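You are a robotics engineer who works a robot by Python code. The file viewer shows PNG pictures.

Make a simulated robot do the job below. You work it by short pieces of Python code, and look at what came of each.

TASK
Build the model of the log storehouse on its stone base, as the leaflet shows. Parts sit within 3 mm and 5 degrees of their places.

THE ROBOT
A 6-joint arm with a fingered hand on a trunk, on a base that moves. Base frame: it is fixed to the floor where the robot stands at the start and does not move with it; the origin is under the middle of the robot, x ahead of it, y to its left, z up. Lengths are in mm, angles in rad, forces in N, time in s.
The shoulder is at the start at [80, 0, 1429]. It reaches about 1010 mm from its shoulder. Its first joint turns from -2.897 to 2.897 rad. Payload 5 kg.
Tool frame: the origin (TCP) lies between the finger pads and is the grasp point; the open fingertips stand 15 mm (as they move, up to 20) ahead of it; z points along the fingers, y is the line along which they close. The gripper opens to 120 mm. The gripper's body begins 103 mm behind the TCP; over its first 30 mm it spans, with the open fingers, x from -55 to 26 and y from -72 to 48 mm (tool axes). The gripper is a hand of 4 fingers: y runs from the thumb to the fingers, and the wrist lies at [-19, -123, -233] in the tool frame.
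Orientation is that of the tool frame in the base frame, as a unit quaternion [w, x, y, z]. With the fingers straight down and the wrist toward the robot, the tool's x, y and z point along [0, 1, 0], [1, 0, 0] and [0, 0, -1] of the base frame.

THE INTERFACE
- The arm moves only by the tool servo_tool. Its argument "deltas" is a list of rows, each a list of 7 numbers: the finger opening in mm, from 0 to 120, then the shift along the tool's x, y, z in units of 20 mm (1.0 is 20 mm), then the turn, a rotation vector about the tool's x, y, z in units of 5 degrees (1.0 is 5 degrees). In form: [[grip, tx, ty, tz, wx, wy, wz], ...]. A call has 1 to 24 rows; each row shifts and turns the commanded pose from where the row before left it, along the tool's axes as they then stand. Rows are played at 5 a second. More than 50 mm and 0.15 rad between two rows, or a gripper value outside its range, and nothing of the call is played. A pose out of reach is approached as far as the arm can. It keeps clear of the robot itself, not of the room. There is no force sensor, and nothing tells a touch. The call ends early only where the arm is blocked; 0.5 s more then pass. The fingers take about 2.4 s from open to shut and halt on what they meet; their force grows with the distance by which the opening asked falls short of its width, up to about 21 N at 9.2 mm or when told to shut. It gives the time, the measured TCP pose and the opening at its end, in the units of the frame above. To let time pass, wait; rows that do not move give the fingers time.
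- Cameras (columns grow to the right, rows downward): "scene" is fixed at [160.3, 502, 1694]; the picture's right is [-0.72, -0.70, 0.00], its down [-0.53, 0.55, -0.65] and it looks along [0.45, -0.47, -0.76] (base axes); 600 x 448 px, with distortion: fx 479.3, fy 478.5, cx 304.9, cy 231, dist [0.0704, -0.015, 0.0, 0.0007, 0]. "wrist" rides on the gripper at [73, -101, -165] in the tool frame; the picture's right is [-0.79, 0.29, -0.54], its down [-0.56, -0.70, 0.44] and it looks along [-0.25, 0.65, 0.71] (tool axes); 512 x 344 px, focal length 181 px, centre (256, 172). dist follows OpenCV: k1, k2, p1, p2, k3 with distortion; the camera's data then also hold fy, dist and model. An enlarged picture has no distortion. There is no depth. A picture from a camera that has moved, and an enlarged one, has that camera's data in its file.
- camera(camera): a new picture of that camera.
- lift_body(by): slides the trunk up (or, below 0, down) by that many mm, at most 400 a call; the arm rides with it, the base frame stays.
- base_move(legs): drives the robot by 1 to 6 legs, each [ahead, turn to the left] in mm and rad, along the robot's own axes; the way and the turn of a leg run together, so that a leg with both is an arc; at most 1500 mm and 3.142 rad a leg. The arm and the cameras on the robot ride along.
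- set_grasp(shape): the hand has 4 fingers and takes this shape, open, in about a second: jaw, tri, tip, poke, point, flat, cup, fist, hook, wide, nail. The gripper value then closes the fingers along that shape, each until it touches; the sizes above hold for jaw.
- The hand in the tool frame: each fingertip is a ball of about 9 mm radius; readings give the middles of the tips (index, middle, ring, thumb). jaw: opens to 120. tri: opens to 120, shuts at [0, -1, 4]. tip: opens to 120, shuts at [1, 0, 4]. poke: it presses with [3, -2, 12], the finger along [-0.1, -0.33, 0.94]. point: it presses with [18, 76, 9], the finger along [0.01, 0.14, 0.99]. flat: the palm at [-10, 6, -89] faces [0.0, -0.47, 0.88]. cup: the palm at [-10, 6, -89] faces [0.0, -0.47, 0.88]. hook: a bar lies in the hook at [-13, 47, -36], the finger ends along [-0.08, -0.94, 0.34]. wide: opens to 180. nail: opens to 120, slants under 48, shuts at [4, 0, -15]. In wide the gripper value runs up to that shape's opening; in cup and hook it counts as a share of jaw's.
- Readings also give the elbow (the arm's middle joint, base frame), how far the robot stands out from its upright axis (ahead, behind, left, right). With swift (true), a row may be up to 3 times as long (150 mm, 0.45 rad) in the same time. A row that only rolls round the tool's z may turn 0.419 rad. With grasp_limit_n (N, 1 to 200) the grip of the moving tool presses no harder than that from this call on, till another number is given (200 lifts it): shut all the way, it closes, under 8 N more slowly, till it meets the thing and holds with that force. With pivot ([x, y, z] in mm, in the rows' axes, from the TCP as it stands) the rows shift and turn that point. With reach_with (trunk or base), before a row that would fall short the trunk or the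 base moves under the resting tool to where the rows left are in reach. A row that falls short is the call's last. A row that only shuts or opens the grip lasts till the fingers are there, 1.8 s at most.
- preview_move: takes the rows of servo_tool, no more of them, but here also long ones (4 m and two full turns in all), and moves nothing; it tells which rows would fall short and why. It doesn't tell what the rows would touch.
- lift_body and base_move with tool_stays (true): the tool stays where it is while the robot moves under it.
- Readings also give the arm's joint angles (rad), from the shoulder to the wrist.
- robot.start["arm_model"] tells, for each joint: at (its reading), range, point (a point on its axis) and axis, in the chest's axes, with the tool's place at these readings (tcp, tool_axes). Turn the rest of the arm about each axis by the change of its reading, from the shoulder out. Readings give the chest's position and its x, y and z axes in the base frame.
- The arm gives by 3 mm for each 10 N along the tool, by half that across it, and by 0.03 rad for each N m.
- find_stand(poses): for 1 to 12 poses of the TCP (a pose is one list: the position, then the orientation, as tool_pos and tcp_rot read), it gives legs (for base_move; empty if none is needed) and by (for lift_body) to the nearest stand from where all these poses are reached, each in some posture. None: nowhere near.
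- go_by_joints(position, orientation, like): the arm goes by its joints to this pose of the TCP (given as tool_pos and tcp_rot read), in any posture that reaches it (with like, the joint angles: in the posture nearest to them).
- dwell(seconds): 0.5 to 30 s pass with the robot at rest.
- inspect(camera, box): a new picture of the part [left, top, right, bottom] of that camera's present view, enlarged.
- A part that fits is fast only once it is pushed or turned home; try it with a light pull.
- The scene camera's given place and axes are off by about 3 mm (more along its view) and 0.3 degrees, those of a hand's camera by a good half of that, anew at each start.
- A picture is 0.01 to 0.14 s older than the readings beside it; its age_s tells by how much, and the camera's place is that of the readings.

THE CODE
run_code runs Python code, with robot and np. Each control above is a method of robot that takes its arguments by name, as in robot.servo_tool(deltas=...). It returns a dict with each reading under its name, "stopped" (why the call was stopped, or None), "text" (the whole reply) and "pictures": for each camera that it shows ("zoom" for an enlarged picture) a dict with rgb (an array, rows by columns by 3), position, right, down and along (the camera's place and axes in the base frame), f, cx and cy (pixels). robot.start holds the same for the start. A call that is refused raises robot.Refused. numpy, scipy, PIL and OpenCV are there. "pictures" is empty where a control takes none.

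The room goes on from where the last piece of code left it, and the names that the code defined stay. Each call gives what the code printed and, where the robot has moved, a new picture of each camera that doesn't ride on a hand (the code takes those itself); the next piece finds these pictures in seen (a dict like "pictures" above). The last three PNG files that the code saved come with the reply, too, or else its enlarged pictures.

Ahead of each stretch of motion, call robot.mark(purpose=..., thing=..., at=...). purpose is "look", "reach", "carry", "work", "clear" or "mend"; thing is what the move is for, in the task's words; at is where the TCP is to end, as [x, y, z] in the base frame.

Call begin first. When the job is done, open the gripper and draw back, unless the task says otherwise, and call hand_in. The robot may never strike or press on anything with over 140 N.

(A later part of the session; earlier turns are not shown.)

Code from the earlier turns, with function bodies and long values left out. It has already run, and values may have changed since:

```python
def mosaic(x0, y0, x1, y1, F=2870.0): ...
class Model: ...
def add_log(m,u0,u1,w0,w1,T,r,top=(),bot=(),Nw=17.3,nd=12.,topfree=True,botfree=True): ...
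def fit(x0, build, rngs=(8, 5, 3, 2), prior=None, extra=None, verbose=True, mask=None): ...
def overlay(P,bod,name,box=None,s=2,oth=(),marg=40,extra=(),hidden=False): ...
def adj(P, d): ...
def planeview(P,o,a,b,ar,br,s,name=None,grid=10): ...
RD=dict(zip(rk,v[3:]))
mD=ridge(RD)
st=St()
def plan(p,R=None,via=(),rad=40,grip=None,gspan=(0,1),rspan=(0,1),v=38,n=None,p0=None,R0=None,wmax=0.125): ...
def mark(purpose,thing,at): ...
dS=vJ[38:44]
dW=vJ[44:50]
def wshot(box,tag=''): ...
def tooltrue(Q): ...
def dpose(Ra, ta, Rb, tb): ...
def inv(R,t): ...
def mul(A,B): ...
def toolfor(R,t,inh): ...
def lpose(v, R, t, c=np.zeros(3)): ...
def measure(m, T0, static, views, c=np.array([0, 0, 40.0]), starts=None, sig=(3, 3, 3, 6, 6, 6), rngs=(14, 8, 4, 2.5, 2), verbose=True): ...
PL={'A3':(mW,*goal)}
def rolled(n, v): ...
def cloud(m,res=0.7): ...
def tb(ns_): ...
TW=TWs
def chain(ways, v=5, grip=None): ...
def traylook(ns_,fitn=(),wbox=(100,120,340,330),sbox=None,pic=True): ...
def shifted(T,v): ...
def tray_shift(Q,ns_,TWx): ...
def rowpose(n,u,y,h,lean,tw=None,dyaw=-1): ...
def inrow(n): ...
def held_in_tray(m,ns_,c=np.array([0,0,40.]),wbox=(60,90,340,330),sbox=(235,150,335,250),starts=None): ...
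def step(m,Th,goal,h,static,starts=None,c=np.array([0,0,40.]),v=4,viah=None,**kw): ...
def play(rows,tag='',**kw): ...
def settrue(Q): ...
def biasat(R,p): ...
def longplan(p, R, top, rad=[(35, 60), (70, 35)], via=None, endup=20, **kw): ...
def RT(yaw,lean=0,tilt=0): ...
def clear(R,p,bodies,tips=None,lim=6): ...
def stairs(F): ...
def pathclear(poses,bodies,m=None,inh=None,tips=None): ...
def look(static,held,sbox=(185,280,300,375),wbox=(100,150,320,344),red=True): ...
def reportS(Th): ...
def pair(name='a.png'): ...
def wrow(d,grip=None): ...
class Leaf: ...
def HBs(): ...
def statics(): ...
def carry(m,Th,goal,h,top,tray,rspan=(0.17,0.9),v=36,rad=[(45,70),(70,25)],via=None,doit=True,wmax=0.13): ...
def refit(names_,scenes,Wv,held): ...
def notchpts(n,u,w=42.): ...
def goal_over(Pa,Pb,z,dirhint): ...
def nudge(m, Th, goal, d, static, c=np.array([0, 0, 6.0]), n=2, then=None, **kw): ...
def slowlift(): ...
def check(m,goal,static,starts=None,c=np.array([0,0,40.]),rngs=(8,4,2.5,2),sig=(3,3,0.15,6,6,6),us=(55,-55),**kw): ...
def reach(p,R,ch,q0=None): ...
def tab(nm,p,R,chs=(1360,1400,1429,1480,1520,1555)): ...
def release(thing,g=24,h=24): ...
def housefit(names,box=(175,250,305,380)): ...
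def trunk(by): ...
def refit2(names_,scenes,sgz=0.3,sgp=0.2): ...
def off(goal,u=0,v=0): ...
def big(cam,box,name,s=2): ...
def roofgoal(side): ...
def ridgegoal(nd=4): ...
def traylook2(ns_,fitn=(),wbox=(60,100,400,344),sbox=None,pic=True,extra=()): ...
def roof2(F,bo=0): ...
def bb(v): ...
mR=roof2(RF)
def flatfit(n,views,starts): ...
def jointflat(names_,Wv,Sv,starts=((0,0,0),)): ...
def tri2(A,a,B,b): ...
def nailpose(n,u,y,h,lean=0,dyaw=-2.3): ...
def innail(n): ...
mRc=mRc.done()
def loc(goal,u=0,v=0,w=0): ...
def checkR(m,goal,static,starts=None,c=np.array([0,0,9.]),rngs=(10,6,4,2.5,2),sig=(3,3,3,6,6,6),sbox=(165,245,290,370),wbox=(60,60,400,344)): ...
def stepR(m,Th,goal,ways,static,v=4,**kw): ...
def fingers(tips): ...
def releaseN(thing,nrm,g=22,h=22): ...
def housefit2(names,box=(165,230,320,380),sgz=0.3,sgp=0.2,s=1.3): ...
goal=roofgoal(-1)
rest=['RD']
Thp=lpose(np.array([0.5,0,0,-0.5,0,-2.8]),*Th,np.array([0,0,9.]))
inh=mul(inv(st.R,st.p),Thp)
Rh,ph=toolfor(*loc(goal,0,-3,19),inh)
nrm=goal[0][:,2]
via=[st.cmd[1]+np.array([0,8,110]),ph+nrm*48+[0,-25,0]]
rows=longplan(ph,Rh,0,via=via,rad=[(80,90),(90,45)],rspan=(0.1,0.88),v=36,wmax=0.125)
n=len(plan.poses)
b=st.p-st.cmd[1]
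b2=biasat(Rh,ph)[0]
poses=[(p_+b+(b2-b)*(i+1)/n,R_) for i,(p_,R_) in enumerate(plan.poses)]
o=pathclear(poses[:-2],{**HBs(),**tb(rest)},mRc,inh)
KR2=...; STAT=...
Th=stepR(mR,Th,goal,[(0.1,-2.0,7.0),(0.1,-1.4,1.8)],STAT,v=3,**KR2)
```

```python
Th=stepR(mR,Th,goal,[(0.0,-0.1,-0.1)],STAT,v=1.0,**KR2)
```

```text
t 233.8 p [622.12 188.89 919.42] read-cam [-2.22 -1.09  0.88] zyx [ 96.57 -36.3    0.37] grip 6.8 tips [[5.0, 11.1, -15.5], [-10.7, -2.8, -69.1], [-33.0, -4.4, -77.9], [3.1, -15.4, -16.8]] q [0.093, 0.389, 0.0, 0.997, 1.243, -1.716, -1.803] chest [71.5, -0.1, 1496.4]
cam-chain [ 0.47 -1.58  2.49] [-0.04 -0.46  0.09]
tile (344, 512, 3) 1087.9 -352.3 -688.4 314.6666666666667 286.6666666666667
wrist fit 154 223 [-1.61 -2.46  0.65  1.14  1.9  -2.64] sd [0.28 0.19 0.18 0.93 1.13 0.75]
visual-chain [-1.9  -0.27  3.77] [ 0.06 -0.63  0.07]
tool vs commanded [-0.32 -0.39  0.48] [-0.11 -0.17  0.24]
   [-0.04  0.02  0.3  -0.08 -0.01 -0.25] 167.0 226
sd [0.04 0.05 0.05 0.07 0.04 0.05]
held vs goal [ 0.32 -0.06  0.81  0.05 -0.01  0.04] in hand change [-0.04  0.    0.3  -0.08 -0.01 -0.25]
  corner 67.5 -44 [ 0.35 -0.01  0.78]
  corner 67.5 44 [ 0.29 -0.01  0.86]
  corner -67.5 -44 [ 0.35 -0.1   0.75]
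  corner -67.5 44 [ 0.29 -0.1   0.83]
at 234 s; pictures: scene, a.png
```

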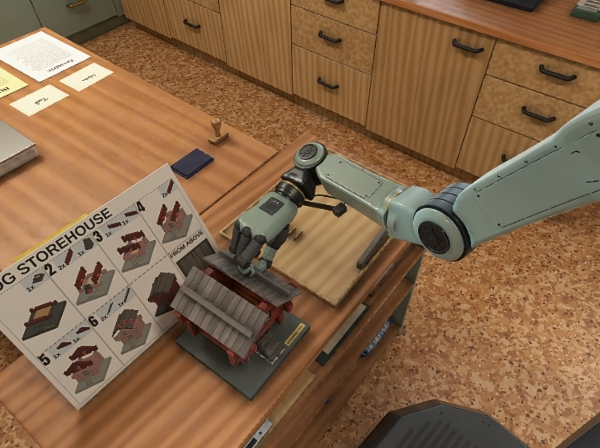

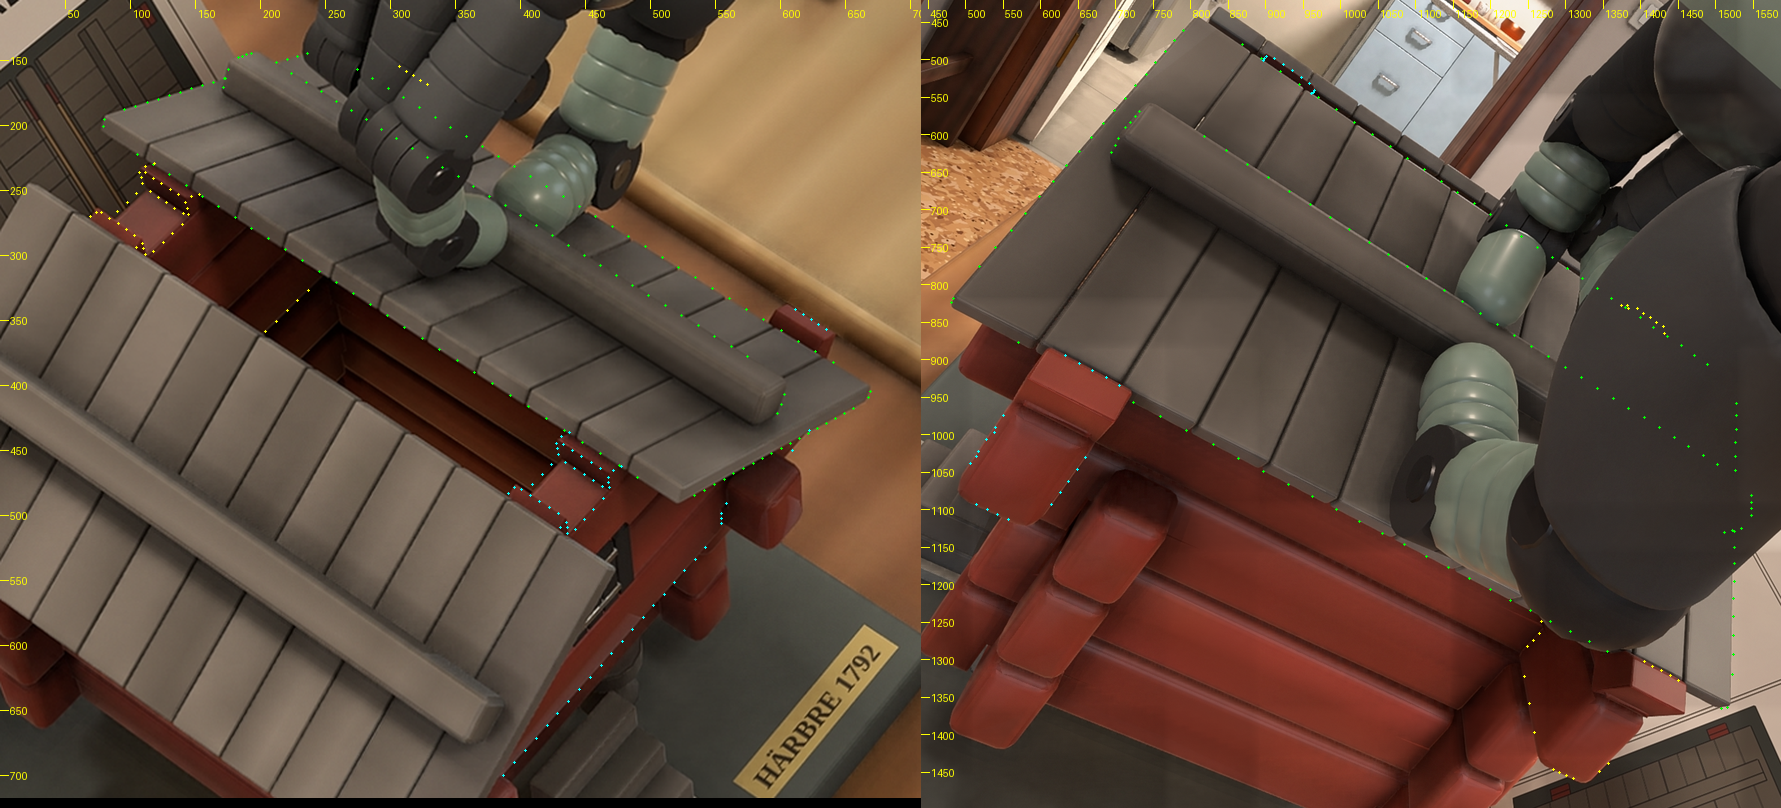

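```python
PL['R2']=(mR,*loc((Th[0],Th[1]),0,0,-0.5))
releaseN('second roof plate (step 6)',goal[0][:,2],g=24)
Rh,ph=nailpose('RD',0,0,23+24,lean=-1.5,dyaw=-1.0)
mark('reach','ridge beam (step 6)',nailpose('RD',0,0,23)[1])
st.bias.append((st.r['time_s'],ph.copy(),Rh.copy(),np.array([-5,-0.5,6.5]),np.radians([-0.2,0,-0.2])))
nrm=goal[0][:,2]
via=[st.cmd[1]+nrm*22+[0,-12,0],np.r_[ph[:2]+[5,25],880]]
rows=longplan(ph,Rh,0,via=via,rad=[(22,60),(110,55)],rspan=(0.08,0.85),v=40); st.bias.pop()
o=pathclear(plan.poses,{**HBs(),**tb(rest)}); print(o)
if min(o.values(),default=99)>6:
    play(rows,'to RD'); st.pred=st.next
    Wv=traylook2(rest)
    print(innail('RD'))
    SH=housefit2(['G2','G1','R1','R2'])
    print(dpose(*PL['R1'][1:],*roofgoal(1)),dpose(*PL['R2'][1:],*roofgoal(-1)))
```

```text
t 236.3 p [622.73 176.42 937.55] read-cam [-1.43 -2.62  1.35] zyx [ 96.67 -36.33   0.35] grip 24.6 tips [[3.9, 20.6, -15.5], [-10.9, -5.1, -56.0], [-33.2, -7.4, -64.8], [3.6, -22.5, -16.8]] q [0.115, 0.379, 0.0, 1.072, 1.248, -1.756, -1.749] chest [71.6, -0.5, 1496.4]
cam-chain [-0.75 -2.22  2.17] [-0.   -0.47  0.18]
23 every row is in reach bias [-4.62 -0.81  6.14]
{'i-R2': 19.3, 't-R2': 19.7, 't-RD': 9.7, 'i-RD': 17.8}
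t 241.3 p [ 565.52 -172.08  788.83] read-cam [ 0.58  0.08 -0.43] zyx [ 9.47 -1.67  0.17] grip 24.6 tips [[3.9, 20.6, -15.5], [-10.9, -5.1, -56.0], [-33.2, -7.4, -64.8], [3.6, -22.5, -16.8]] q [0.641, -0.035, 0.0, 1.508, 0.552, -1.04, -0.979] chest [71.7, -0.3, 1496.4]
cam-chain [-2.39 -2.83  5.91] [-0.03 -0.16 -0.11]
tile (344, 512, 3) 1087.9 -352.3 -688.4 314.6666666666667 286.6666666666667
n 40 rms 0.21 per view [(0, 0, 34)]
cam [-0.3  -0.48  0.15  0.1  -0.29  1.08] [0.67 0.58 0.97 2.71 2.84 1.96]
visual-chain [-2.15 -2.22  5.82] [ 0.03 -0.16 -0.14]
tool vs commanded [ 2.48 -1.41 -0.32] [ 0.25 -0.14  0.03]
[-1.89  2.13 46.69]
n 431 rms 0.37 per view [(0, 0, 59), (0, 1, 79), (0, 2, 133), (0, 3, 136)]
G2 [-0.23  0.21  0.05  0.1   0.04 -0.07] sd [0.16 0.22 0.28 0.19 0.11 0.18]
G1 [-0.13  0.05  0.07 -0.03  0.04 -0.03] sd [0.16 0.13 0.28 0.15 0.1  0.13]
R1 [ 0.16  0.21  0.1   0.15 -0.01 -0.02] sd [0.14 0.09 0.28 0.22 0.09 0.05]
R2 [-0.24 -0.08  0.05 -0.14  0.08  0.11] sd [0.21 0.39 0.23 0.07 0.06 0.11]
A3 0.45 55.11 0.06 [-171.87    0.33   -0.22]
A1 0.68 -55.69 -0.03 [-172.13    0.11    0.27]
ST -89.55 -1.1 -25.6 [7.83 0.   0.  ]
B1 54.31 0.04 24.18 [97.37  0.09 -0.34]
B3 -55.99 -0.45 23.9 [97.38  0.05  0.31]
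A2 -0.27 54.69 47.69 [-171.4     0.28   -0.1 ]
B2 -1.48 -55.22 47.6 [-171.56    0.07   -0.61]
G2 54.15 -0.6 71.64 [97.31  0.14  0.17]
G1 -80.9 -0.86 71.59 [97.61  0.05  0.16]
R1 -13.29 49.43 128.75 [-171.95    0.25   33.41]
R2 -13.44 -50.76 128.69 [-171.89    0.2   -33.04]
gable distance 135.32
gable distance 134.8
[ 0.41  0.4   0.35  0.31  0.26 -0.08] [-0.1  -0.23  0.2  -0.13  0.05  0.19]
at 241 s; pictures: scene, a.png, z1.png
```

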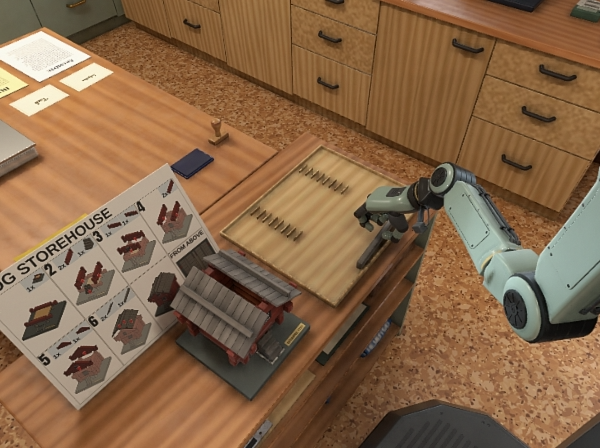

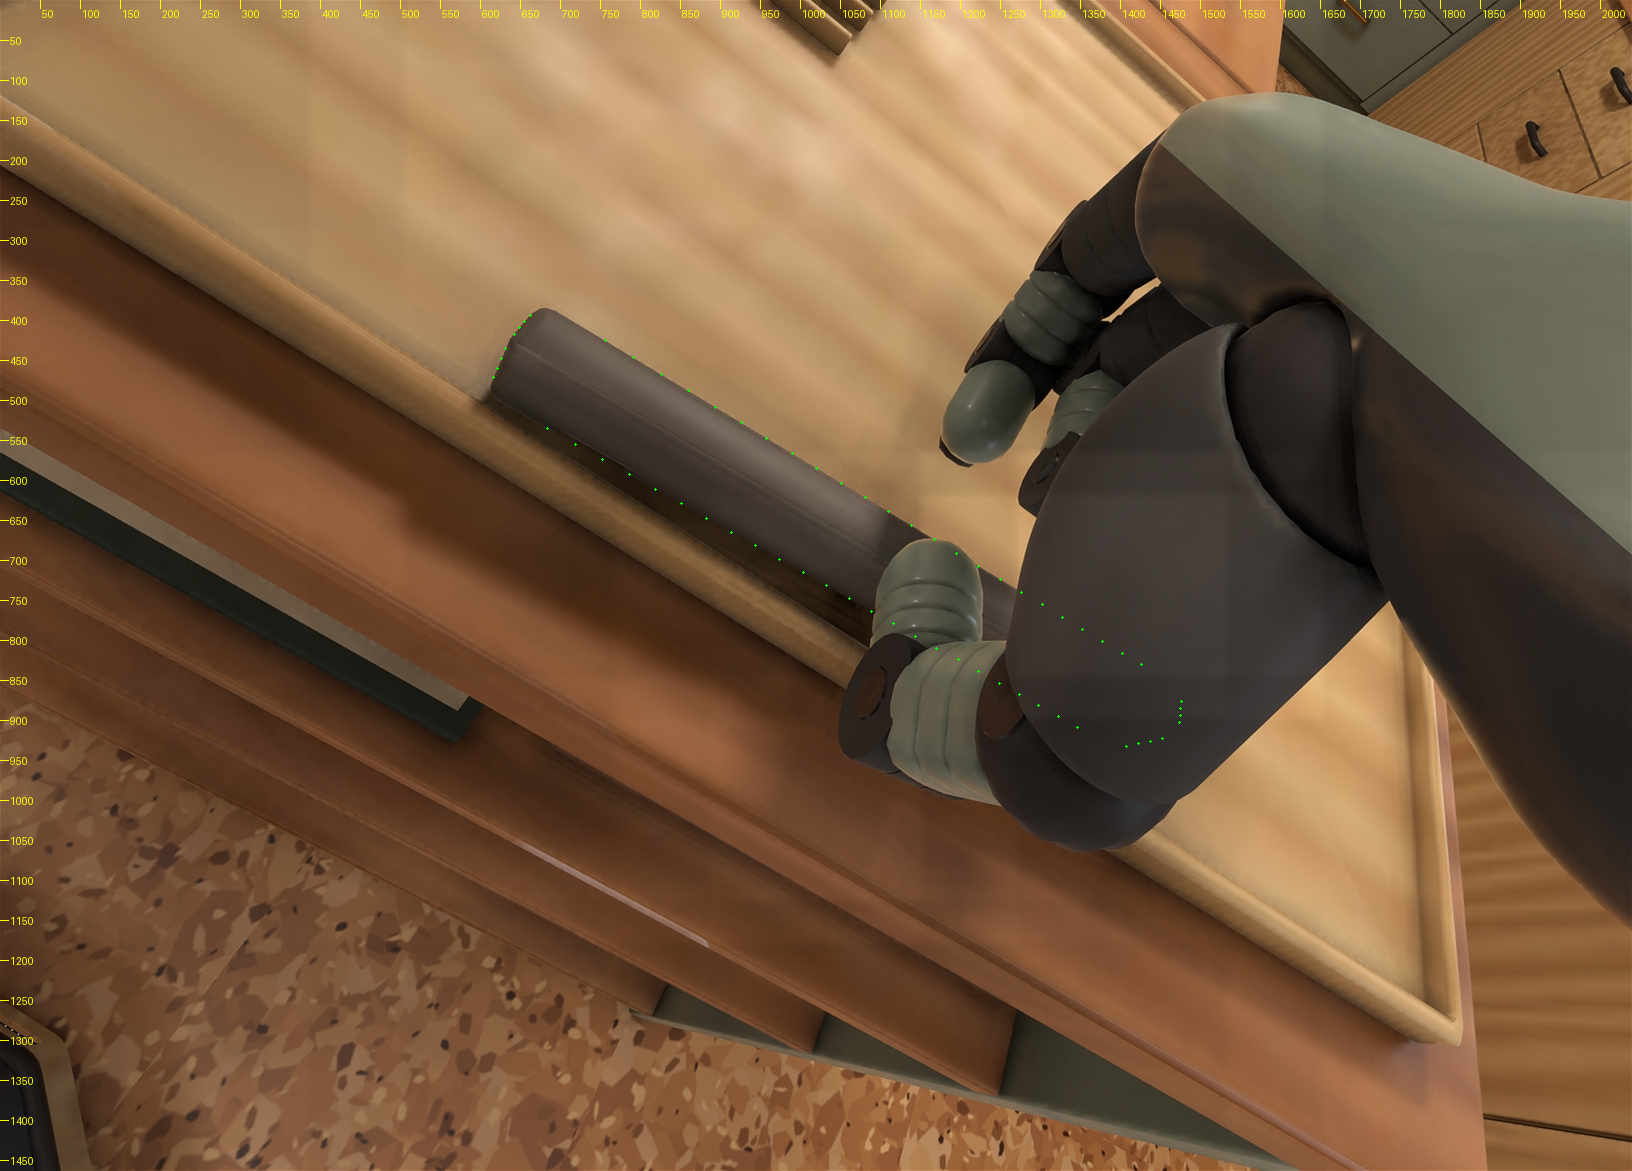

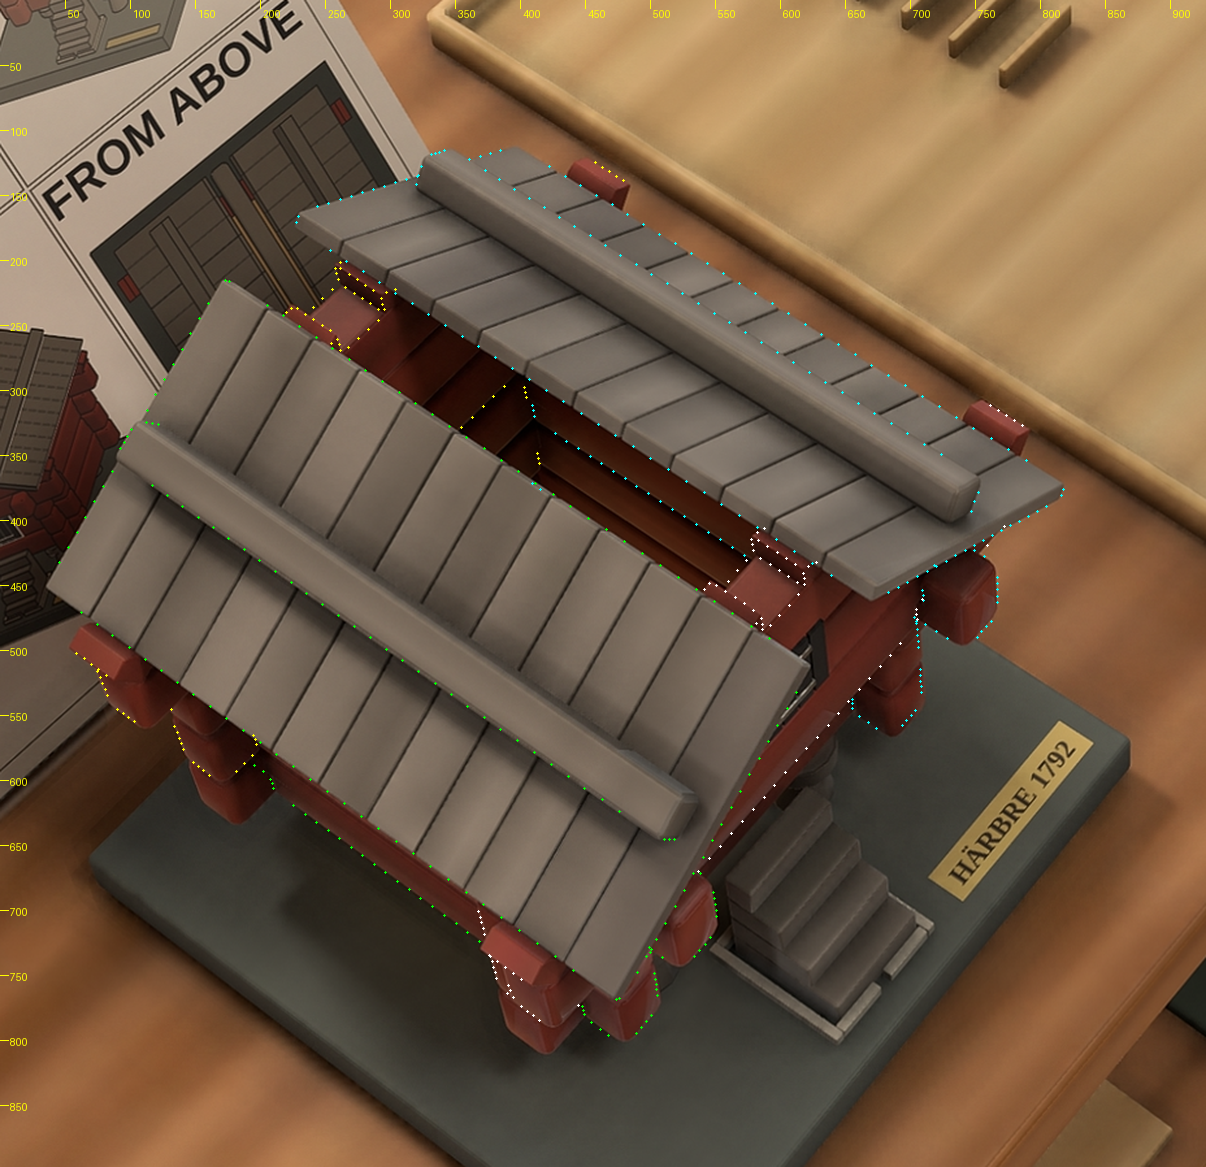

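```python
Q=dict(Wv); Q['rgb']=(255*(Q['rgb']/255.)**0.5).astype(np.uint8); Q.pop('g',None)
Rr,tr=TW['RD']
planeview(Q,tr+Rr[:,1]*RD['w'],Rr[:,0],Rr[:,2],(30,100),(-8,45),18,'z1.png',grid=5)
Sv=adj(mosaic(345,205,410,280),dS); Q2=dict(Sv); Q2['rgb']=(255*(Q2['rgb']/255.)**0.55).astype(np.uint8)
planeview(Q2,tr+Rr[:,0]*RD['L'],-Rr[:,1],Rr[:,2],(-20,20),(-8,45),18,'z2.png',grid=5)
overlay(Q2,[(mD,Rr,tr)],'z3.png',box=[0,0,Sv['rgb'].shape[1],Sv['rgb'].shape[0]],s=2.4)
```

```text
at 241 s; pictures: z1.png, z2.png, z3.png
```

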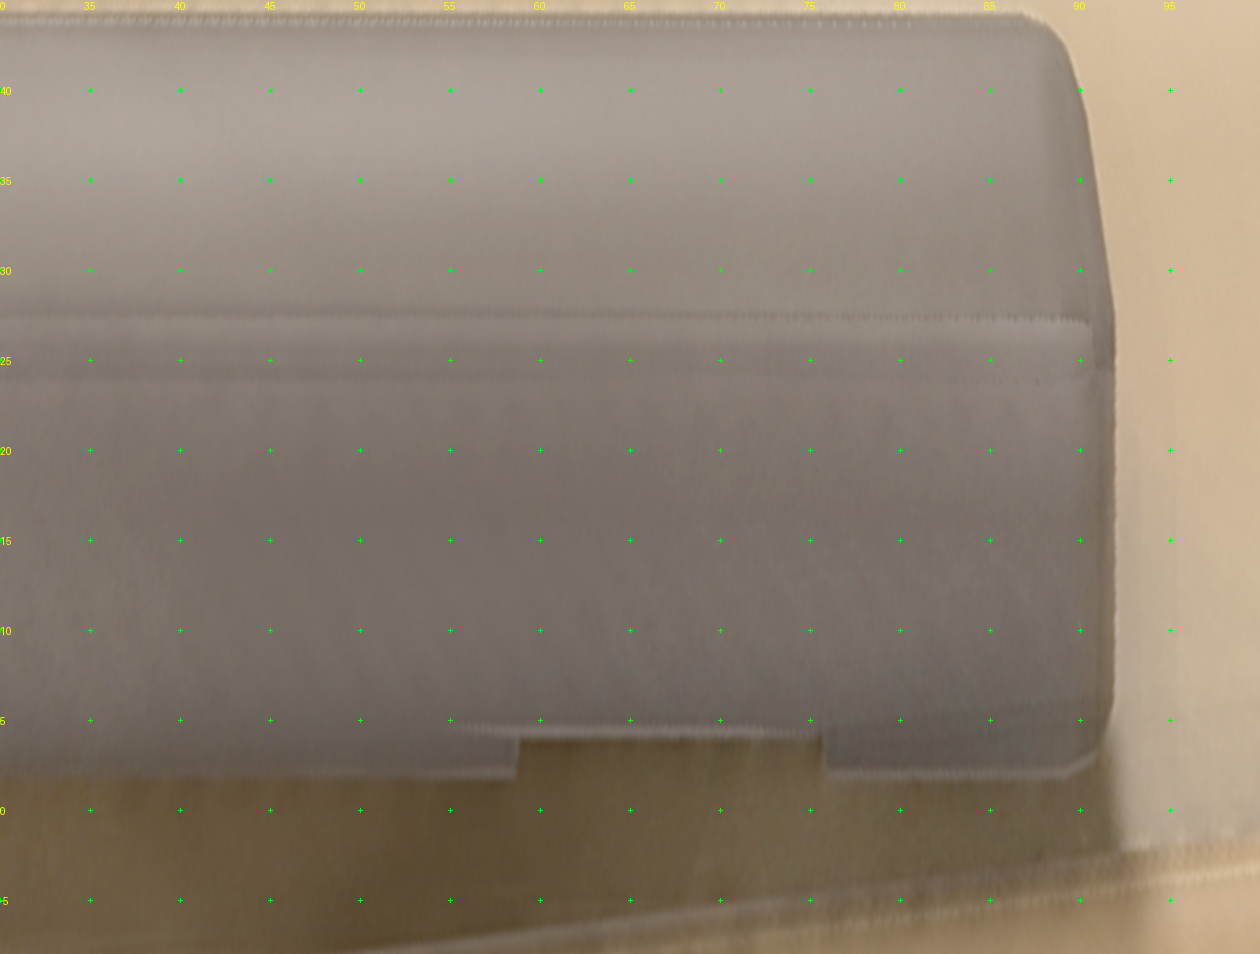

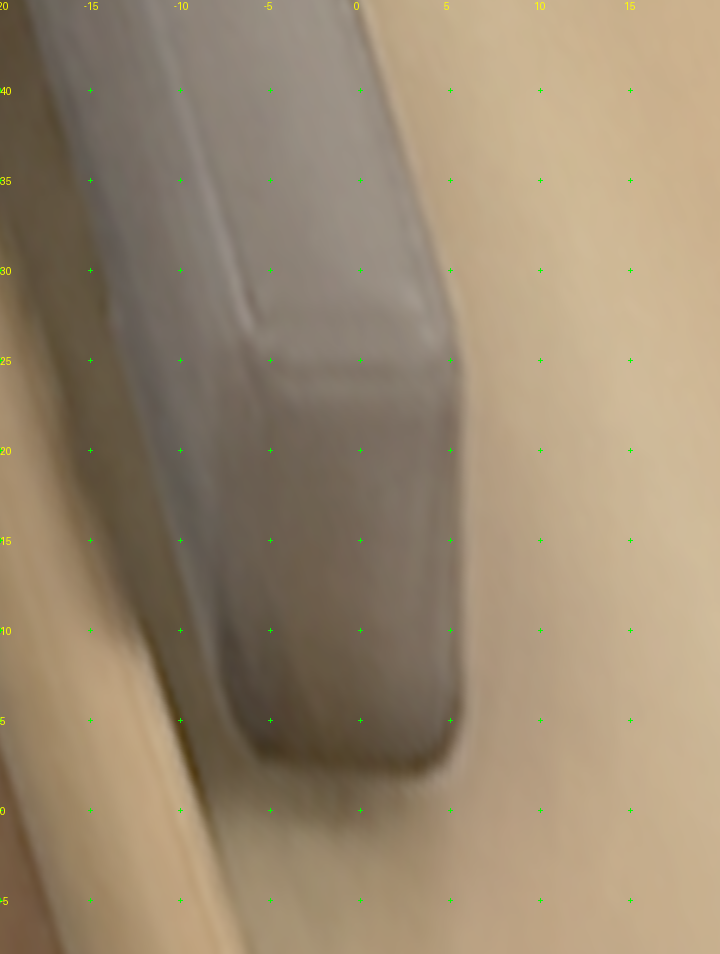

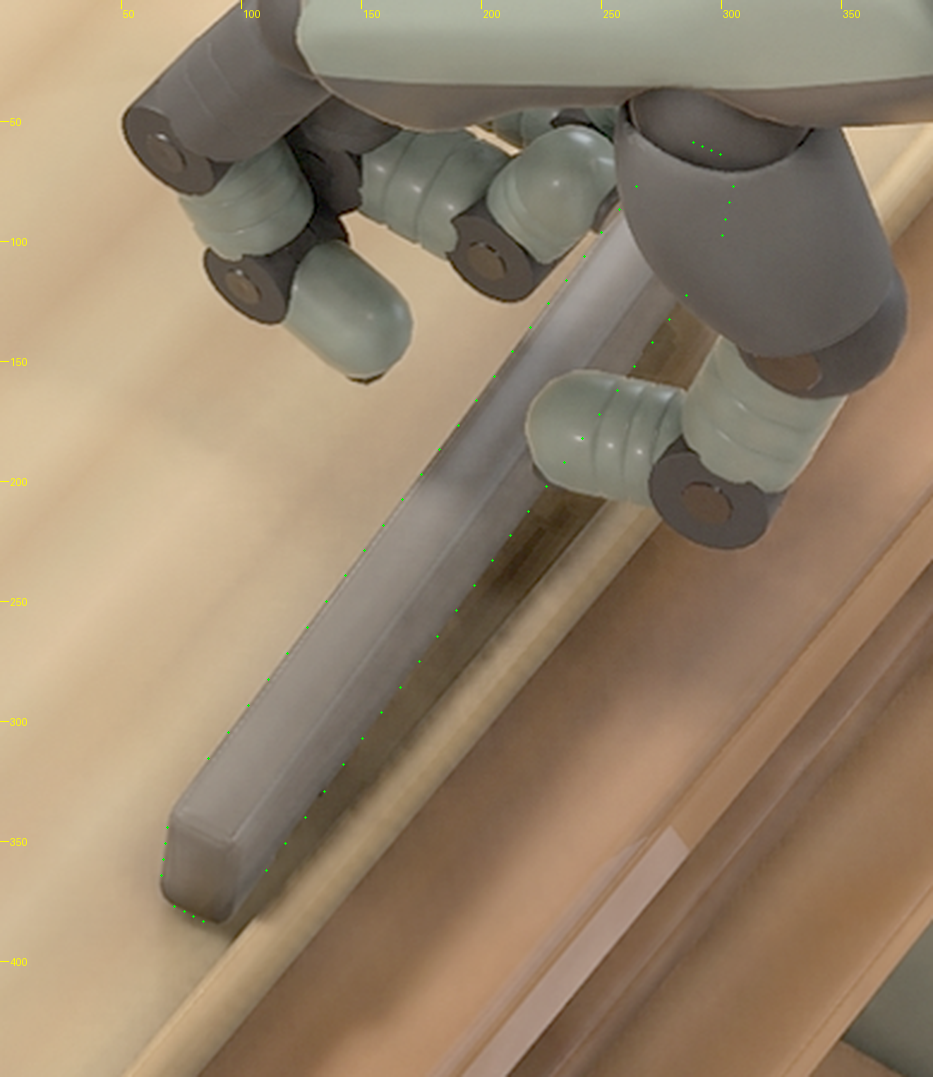

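```python
R,p=nailpose('RD',-0.8,0.9,22.5,lean=-3,dyaw=-1.0)
play(chain([(R,p+[0,0,12]),(R,p)],v=6.6,grip=24),'down')
Wv=traylook2(rest,pic=False); print(innail('RD'))
Sv=adj(mosaic(345,205,410,280),dS)
tips=np.array(st.r['fingertips'])@st.R.T+st.p; print((tips-TW['RD'][1])@TW['RD'][0])
overlay(Wv,[(mD,*TW['RD'])],'t2.png',s=0.9,extra=tips[[0,3]]); overlay(Sv,[(mD,*TW['RD'])],'t1.png',s=2,extra=tips[[0,3]]); pair()
```

```text
t 242.5 p [ 563.62 -171.93  762.78] read-cam [0.08 0.23 0.22] zyx [ 9.49 -2.94 -0.21] grip 24.6 tips [[3.9, 20.6, -15.5], [-10.9, -5.1, -56.0], [-33.2, -7.4, -64.8], [3.6, -22.5, -16.8]] q [0.649, -0.03, 0.0, 1.419, 0.602, -0.958, -1.056] chest [71.6, -0.2, 1496.4]
cam-chain [-3.19 -3.52  3.98] [-0.19 -0.13 -0.08]
tile (344, 512, 3) 1087.9 -352.3 -688.4 314.6666666666667 286.6666666666667
n 37 rms 0.31 per view [(0, 0, 31)]
cam [ 0.53 -0.85 -1.56  0.3  -0.29 -0.26] [0.61 0.55 0.79 2.79 2.79 2.3 ]
visual-chain [-3.59 -3.06  5.73] [-0.18 -0.13 -0.05]
tool vs commanded [-1.51 -0.85 -0.09] [-0.21  0.03  0.1 ]
[-1.31 -0.73 22.4 ]
[[ -1.96 -21.46  23.04]
 [-16.18   6.51  62.22]
 [-38.41   9.61  70.97]
 [ -1.58  21.65  22.13]]
at 242 s; pictures: scene, a.png
```

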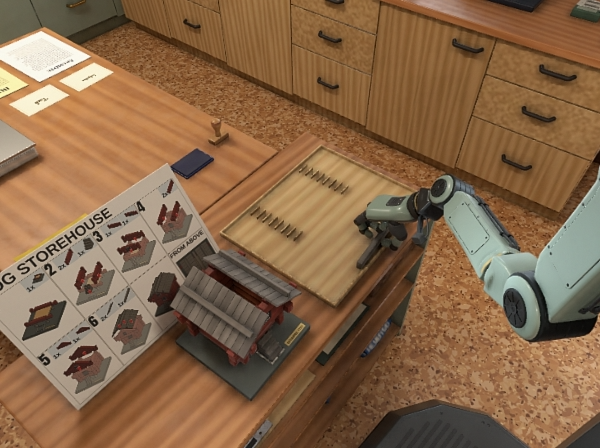

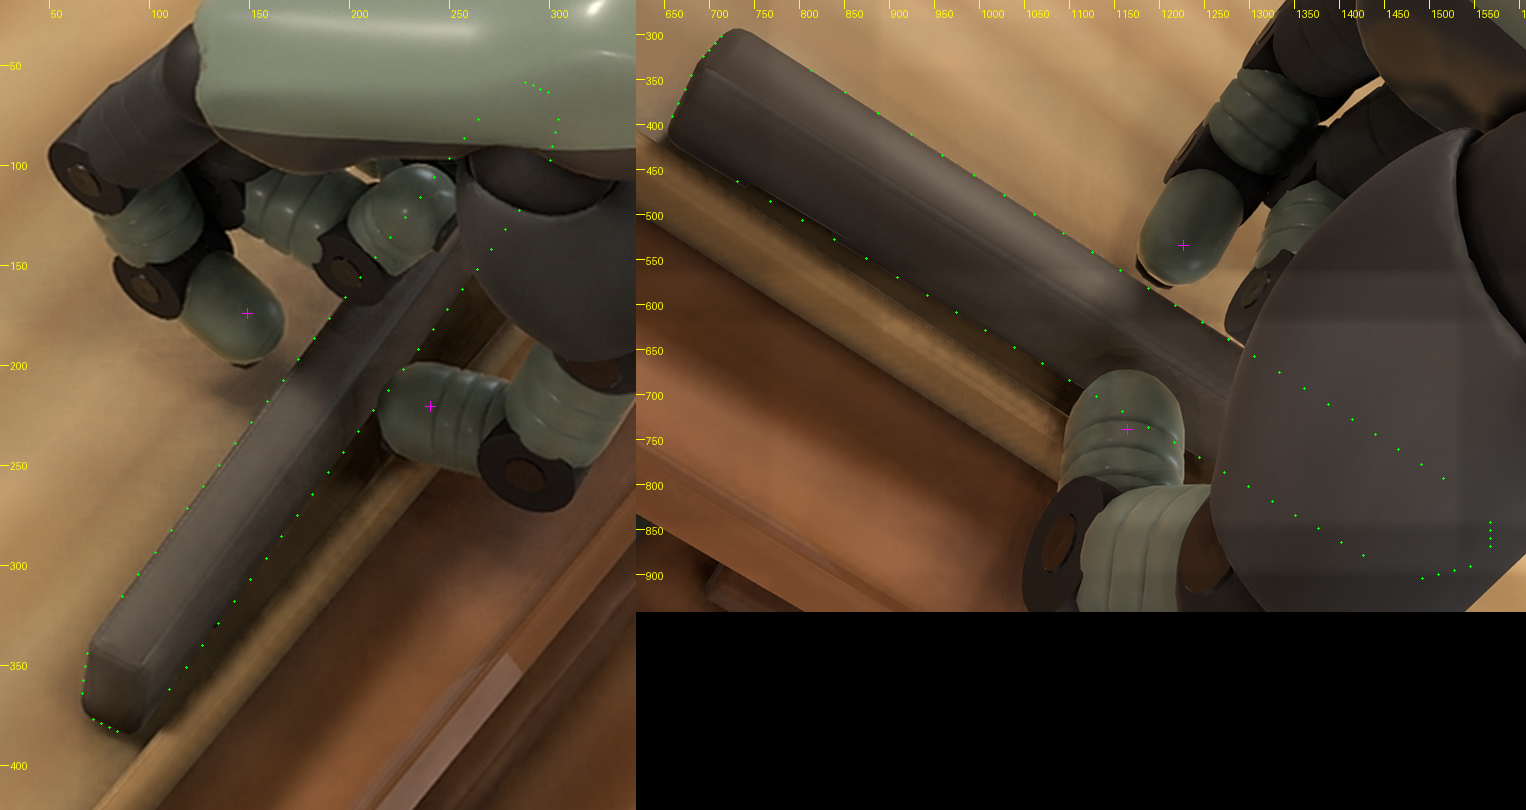

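```python
Rr,tr=TW['RD']; d=Rr@np.array([0.8,-1.0,0])
play([[21,*(st.R.T@d/20),0,0,0],[0,0,0,0,0,0,0],[0,0,0,0,0,0,0]],'close',grasp_limit_n=7)
st.p,st.R=tooltrue(Wv); st.p=st.p+d
st.inh=mul(inv(st.R,st.p),TW['RD'])
tp=np.array(st.r['fingertips']); gap=tp[0,1]-tp[3,1]; print('gap',gap)
goal=ridgegoal(3.8)
if 24.5<gap<32:
    mark('carry','ridge beam (step 6)',toolfor(*goal,st.inh)[1])
    slowlift(); st.R,st.p=st.pred
    P=wshot((60,100,400,344)); P['k']=1.4; Wv=adj(P,dW)
    Sv=adj(mosaic(345,200,410,280),dS); Sv['k']=1.2
    st.p,st.R=tooltrue(Wv)
    T0=mul((st.R,st.p),st.inh)
    Th=measure(mD,T0,[],[Sv,Wv],c=np.array([0,0,22.]),rngs=(12,6,4,2.5,2),starts=[[0,0,0,a,0,b] for a in (-2,2) for b in (-2,0,2,4)])
    print('vs tray',dpose(*Th,*TW['RD']),'in hand',dpose(*mul(inv(st.R,st.p),Th),*st.inh))
    tips=np.array(st.r['fingertips'])@st.R.T+st.p; print((tips-Th[1])@Th[0])
    overlay(Wv,[(mD,*Th)],'t2.png',s=0.9); overlay(Sv,[(mD,*Th)],'t1.png',s=2); pair()
```

```text
t 244.1 p [ 566.65 -170.84  763.82] read-cam [-1.15  0.64 -1.02] zyx [ 9.46 -3.01 -0.13] grip 10.5 tips [[4.2, 13.1, -14.7], [-10.6, -4.0, -60.1], [-32.6, -8.0, -69.9], [3.2, -16.1, -17.7]] q [0.644, -0.03, 0.0, 1.421, 0.6, -0.958, -1.049] chest [71.7, -0.4, 1496.4]
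cam-chain [-0.99 -3.39  5.01] [-0.09 -0.19 -0.1 ]
gap 29.200000000000003
gable distance 135.06
t 245.2 p [ 563.14 -171.15  779.37] read-cam [ 0.46  1.05 -0.57] zyx [ 9.51 -2.94 -0.19] grip 9.9 tips [[4.2, 13.1, -14.7], [-10.9, -3.1, -69.1], [-32.4, -4.9, -78.0], [3.2, -16.1, -17.7]] q [0.646, -0.045, 0.0, 1.482, 0.583, -0.995, -1.021] chest [71.6, -0.3, 1496.4]
cam-chain [-4.54 -3.65  5.57] [-0.17 -0.13 -0.05]
tile (344, 512, 3) 1087.9 -352.3 -688.4 314.6666666666667 286.6666666666667
   [ 0.89 -1.11 -1.1   2.72 -0.1   2.33] 65.9 95
   [ 0.9  -1.07 -1.04  2.74 -0.05  2.29] 66.0 95
   [ 0.9  -1.07 -1.05  2.74 -0.05  2.29] 65.8 95
   [ 0.9  -1.07 -1.05  2.74 -0.05  2.29] 65.8 95
   [ 0.89 -1.11 -1.1   2.72 -0.1   2.33] 65.9 95
   [ 0.9  -1.07 -1.05  2.74 -0.05  2.29] 65.8 95
   [ 0.9  -1.07 -1.05  2.74 -0.05  2.29] 65.8 95
   [ 0.9  -1.07 -1.05  2.74 -0.05  2.29] 65.8 95
sd [0.08 0.23 0.49 0.48 0.45 0.19]
vs tray [ 0.43  1.   13.81  2.74 -0.06  2.29] in hand [ 0.89 -0.02 -1.02  2.74 -0.05  2.29]
[[ -2.2  -13.81  23.57]
 [-15.93   8.49  76.14]
 [-37.23  12.36  84.87]
 [ -1.56  15.55  23.67]]
at 245 s; pictures: scene, a.png
```

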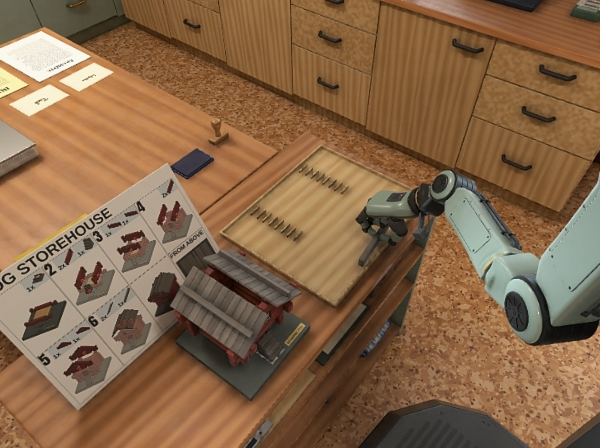

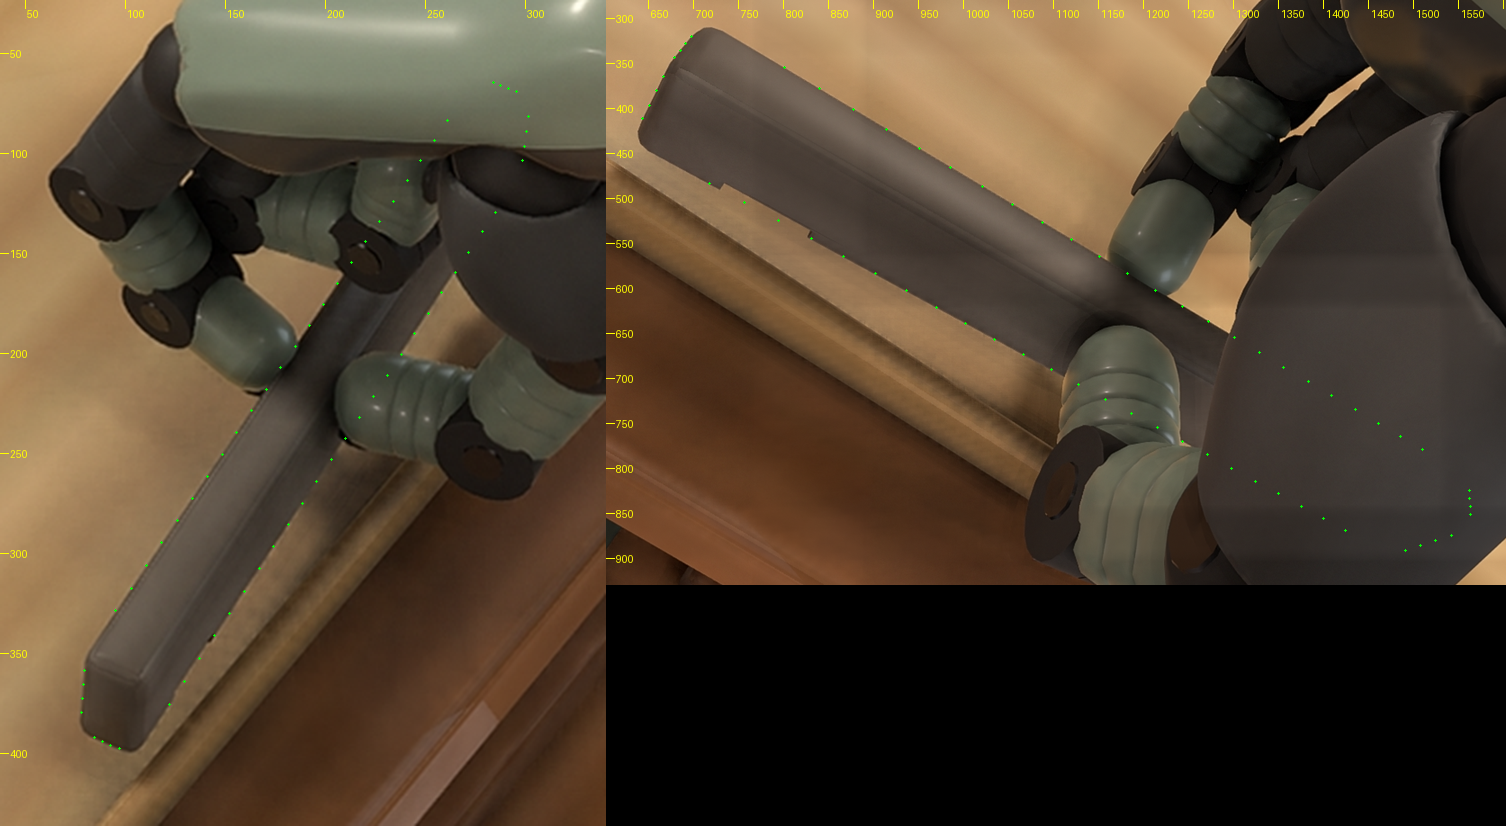

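```python
def ridge2(L=RD['L'],w=RD['w'],h=RD['h'],r=RD['r'],S=67.3,Nw=17.2,nd=3.9):
    m=Model(); add_log(m,-L,L,0,h,2*w,r,bot=(-S,S),Nw=Nw,nd=nd); return m.done()
m2=ridge2()
_c={}
def bb(v):
    key=tuple(v[6:])
    if key not in _c: _c[key]=ridge2(L=RD['L']+v[6],S=67.3+v[7],Nw=17.2+v[8],nd=3.9+v[9])
    return [(Q,[(_c[key],*lpose(v[:6],*Th,np.array([0,0,22.])))],[]) for Q in (Sv,Wv)]
v=fit(np.zeros(10),bb,rngs=(4,3,2),prior=lambda v:v/np.array([1,1,1,2,2,2,.3,.5,.5,1])); print(v,fit.sd)
B=bb(v); overlay(Wv,B[1][1],'t2.png',s=0.9); overlay(Sv,B[0][1],'t1.png',s=2); pair()
```

```text
n 118 rms 0.28 per view [(0, 0, 67), (1, 0, 41)]
[-0.09 -0.01  0.13  0.16  0.13  0.02  0.09 -0.21 -0.03  0.26] [0.25 0.19 0.31 0.42 0.29 0.13 0.24 0.25 0.17 0.21]
at 245 s; pictures: a.png
```

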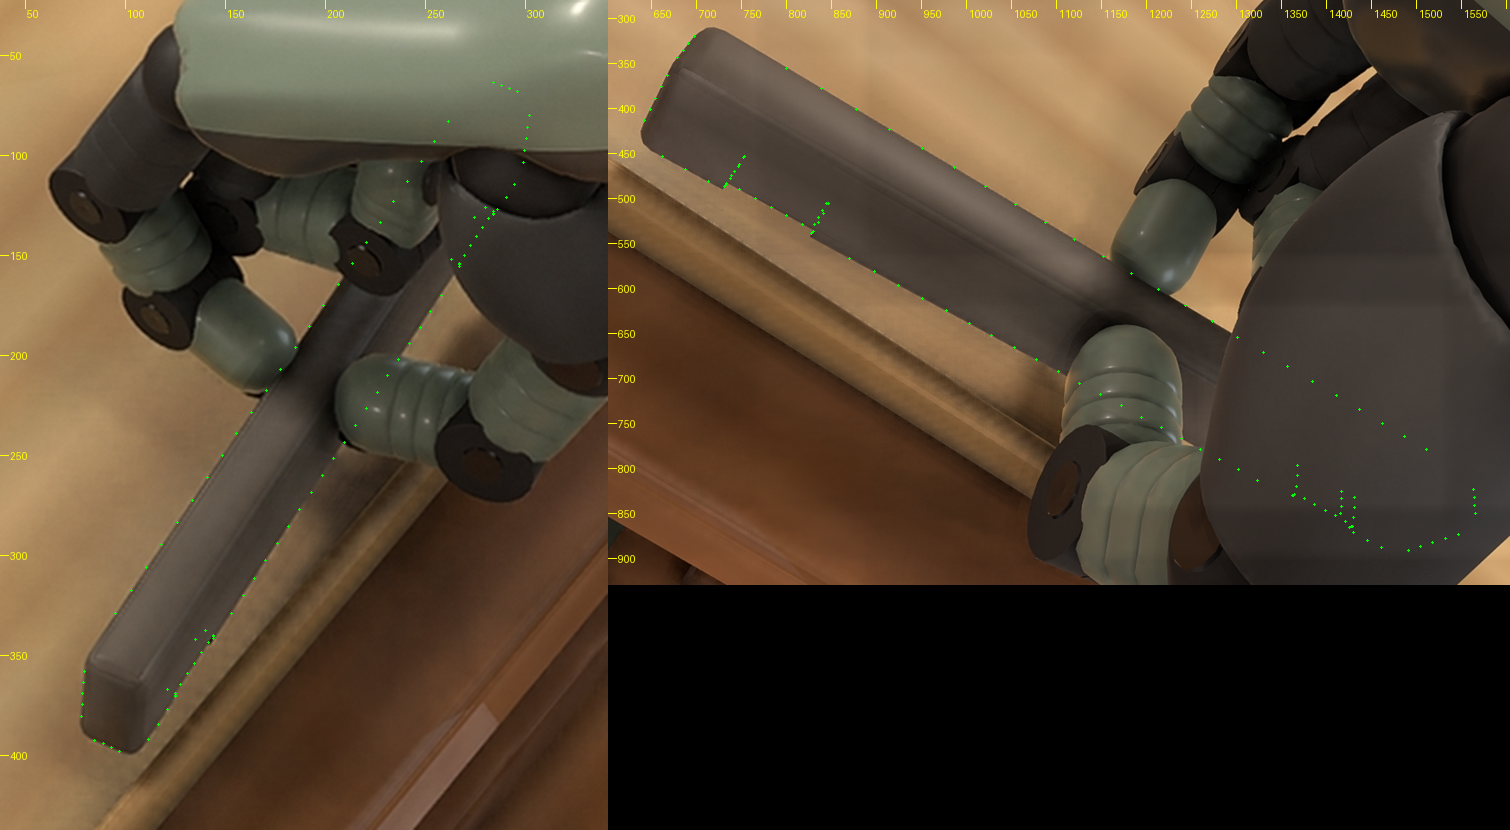

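```python
m2=Model(); add_log(m2,-RD['L'],RD['L'],0,RD['h'],2*RD['w'],RD['r'],bot=(-67.3,67.3),Nw=17.2,nd=4.1)
m2.box([-RD['L']+1,-RD['w'],4.1],[RD['L']-1,RD['w'],RD['h']-2.5]); m2=m2.done()
Th=B[0][1][0][1:]; goal=ridgegoal(4.1)
Thp=lpose(np.array([0.3,0,0,-1.0,0,-2.3]),*Th,np.array([0,0,23.])); inh=mul(inv(st.R,st.p),Thp)
Rh,ph=toolfor(*loc(goal,0,0,21),inh); print(ph)
st.bias.append((st.r['time_s'],ph.copy(),Rh.copy(),np.array([0,-1.0,3.5]),np.radians([-0.2,-0.25,-0.1])))
via=[st.cmd[1]+np.array([2,10,130]),np.r_[ph[:2]+[-3,-30],985]]
rows=longplan(ph,Rh,0,via=via,rad=[(90,90),(80,28)],rspan=(0.1,0.85),v=36,wmax=0.125); n=len(plan.poses)
b=st.p-st.cmd[1]; b2=biasat(Rh,ph)[0]; st.bias.pop()
poses=[(p_+b+(b2-b)*(i+1)/n,R_) for i,(p_,R_) in enumerate(plan.poses)]
for i,q in enumerate(poses[-9:]): print(i,q[0].round(0),pathclear([q],HBs(),m2,inh))
o=pathclear(poses,HBs(),m2,inh)
if min(o.values(),default=99)>6 and n<=24:
    play(rows,'carry'); st.pred=st.next; st.inh=inh
    STAT=statics()
    KD=dict(sbox=(180,230,305,350),c=np.array([0,0,23.]))
    Th=checkR(m2,goal,STAT,starts=[[0,0,0,a,0,b] for a in (-2,2) for b in (-2,0,2)],**KD)
```

```text
gable distance 135.06
[614.17 235.12 961.99]
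23 every row is in reach bias [-0.27 -0.78  3.43]
0 [596.  89. 964.] {}
1 [600. 116. 969.] {}
2 [603. 141. 975.] {}
3 [606. 165. 978.] {}
4 [608. 186. 980.] {}
5 [610. 205. 979.] {}
6 [612. 220. 974.] {'part-G2': 21.3, 'part-G1': 22.0, 'part-R2': 18.3}
7 [613. 229. 967.] {'part-G2': 13.8, 'part-G1': 14.5, 'part-R1': 18.3, 'part-R2': 12.3}
8 [614. 235. 962.] {'i-R1': 20.2, 't-R2': 20.2, 'part-G2': 10.0, 'part-G1': 10.5, 'part-R1': 10.7, 'part-R2': 11.3}
t 250.2 p [615.19 235.33 961.84] read-cam [-2.79 -1.23 -0.44] zyx [97.08 -4.71  0.08] grip 9.9 tips [[4.2, 13.1, -14.7], [-10.9, -3.1, -69.1], [-32.4, -4.9, -78.0], [3.2, -16.1, -17.7]] q [-0.187, 0.332, 0.0, 1.527, 0.738, -1.742, -1.328] chest [71.8, -0.1, 1496.4]
cam-chain [ 0.75 -0.56  3.28] [-0.26 -0.18 -0.07]
tile (344, 512, 3) 1087.9 -352.3 -688.4 314.6666666666667 286.6666666666667
wrist fit 143 186 [-2.49 -1.53 -0.14  2.07  3.16 -2.82] sd [0.28 0.19 0.12 0.7  1.06 0.84]
visual-chain [-1.8  -0.04  3.31] [-0.08 -0.37  0.01]
tool vs commanded [-1.53  0.73 -0.12] [ 0.04 -0.06  0.1 ]
   [ 1.02 -1.43 -5.04  2.3   0.63 -1.57] 40.8 138
   [ 0.1  -0.68  0.4   1.04  2.11  1.85] 54.5 136
   [-0.69  1.49  1.68  0.25 -0.42  2.57] 84.3 137
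   [ 0.65  2.86 -4.83 -9.83  0.75 -2.62] 35.6 140
   [-0.69  1.5   1.68  0.25 -0.42  2.55] 83.8 137
   [-0.69  1.49  1.68  0.25 -0.42  2.56] 84.2 137
sd [0.07 0.13 0.13 0.42 0.14 0.06]
held vs goal [ 0.87  0.67 22.55  0.22 -0.35  2.66] in hand change [-0.53  1.6   1.68  0.25 -0.42  2.57]
  corner 67.5 0 [ 0.8   3.8  22.98]
  corner -67.5 0 [ 0.95 -2.47 22.13]
at 250 s; pictures: scene, a.png
```

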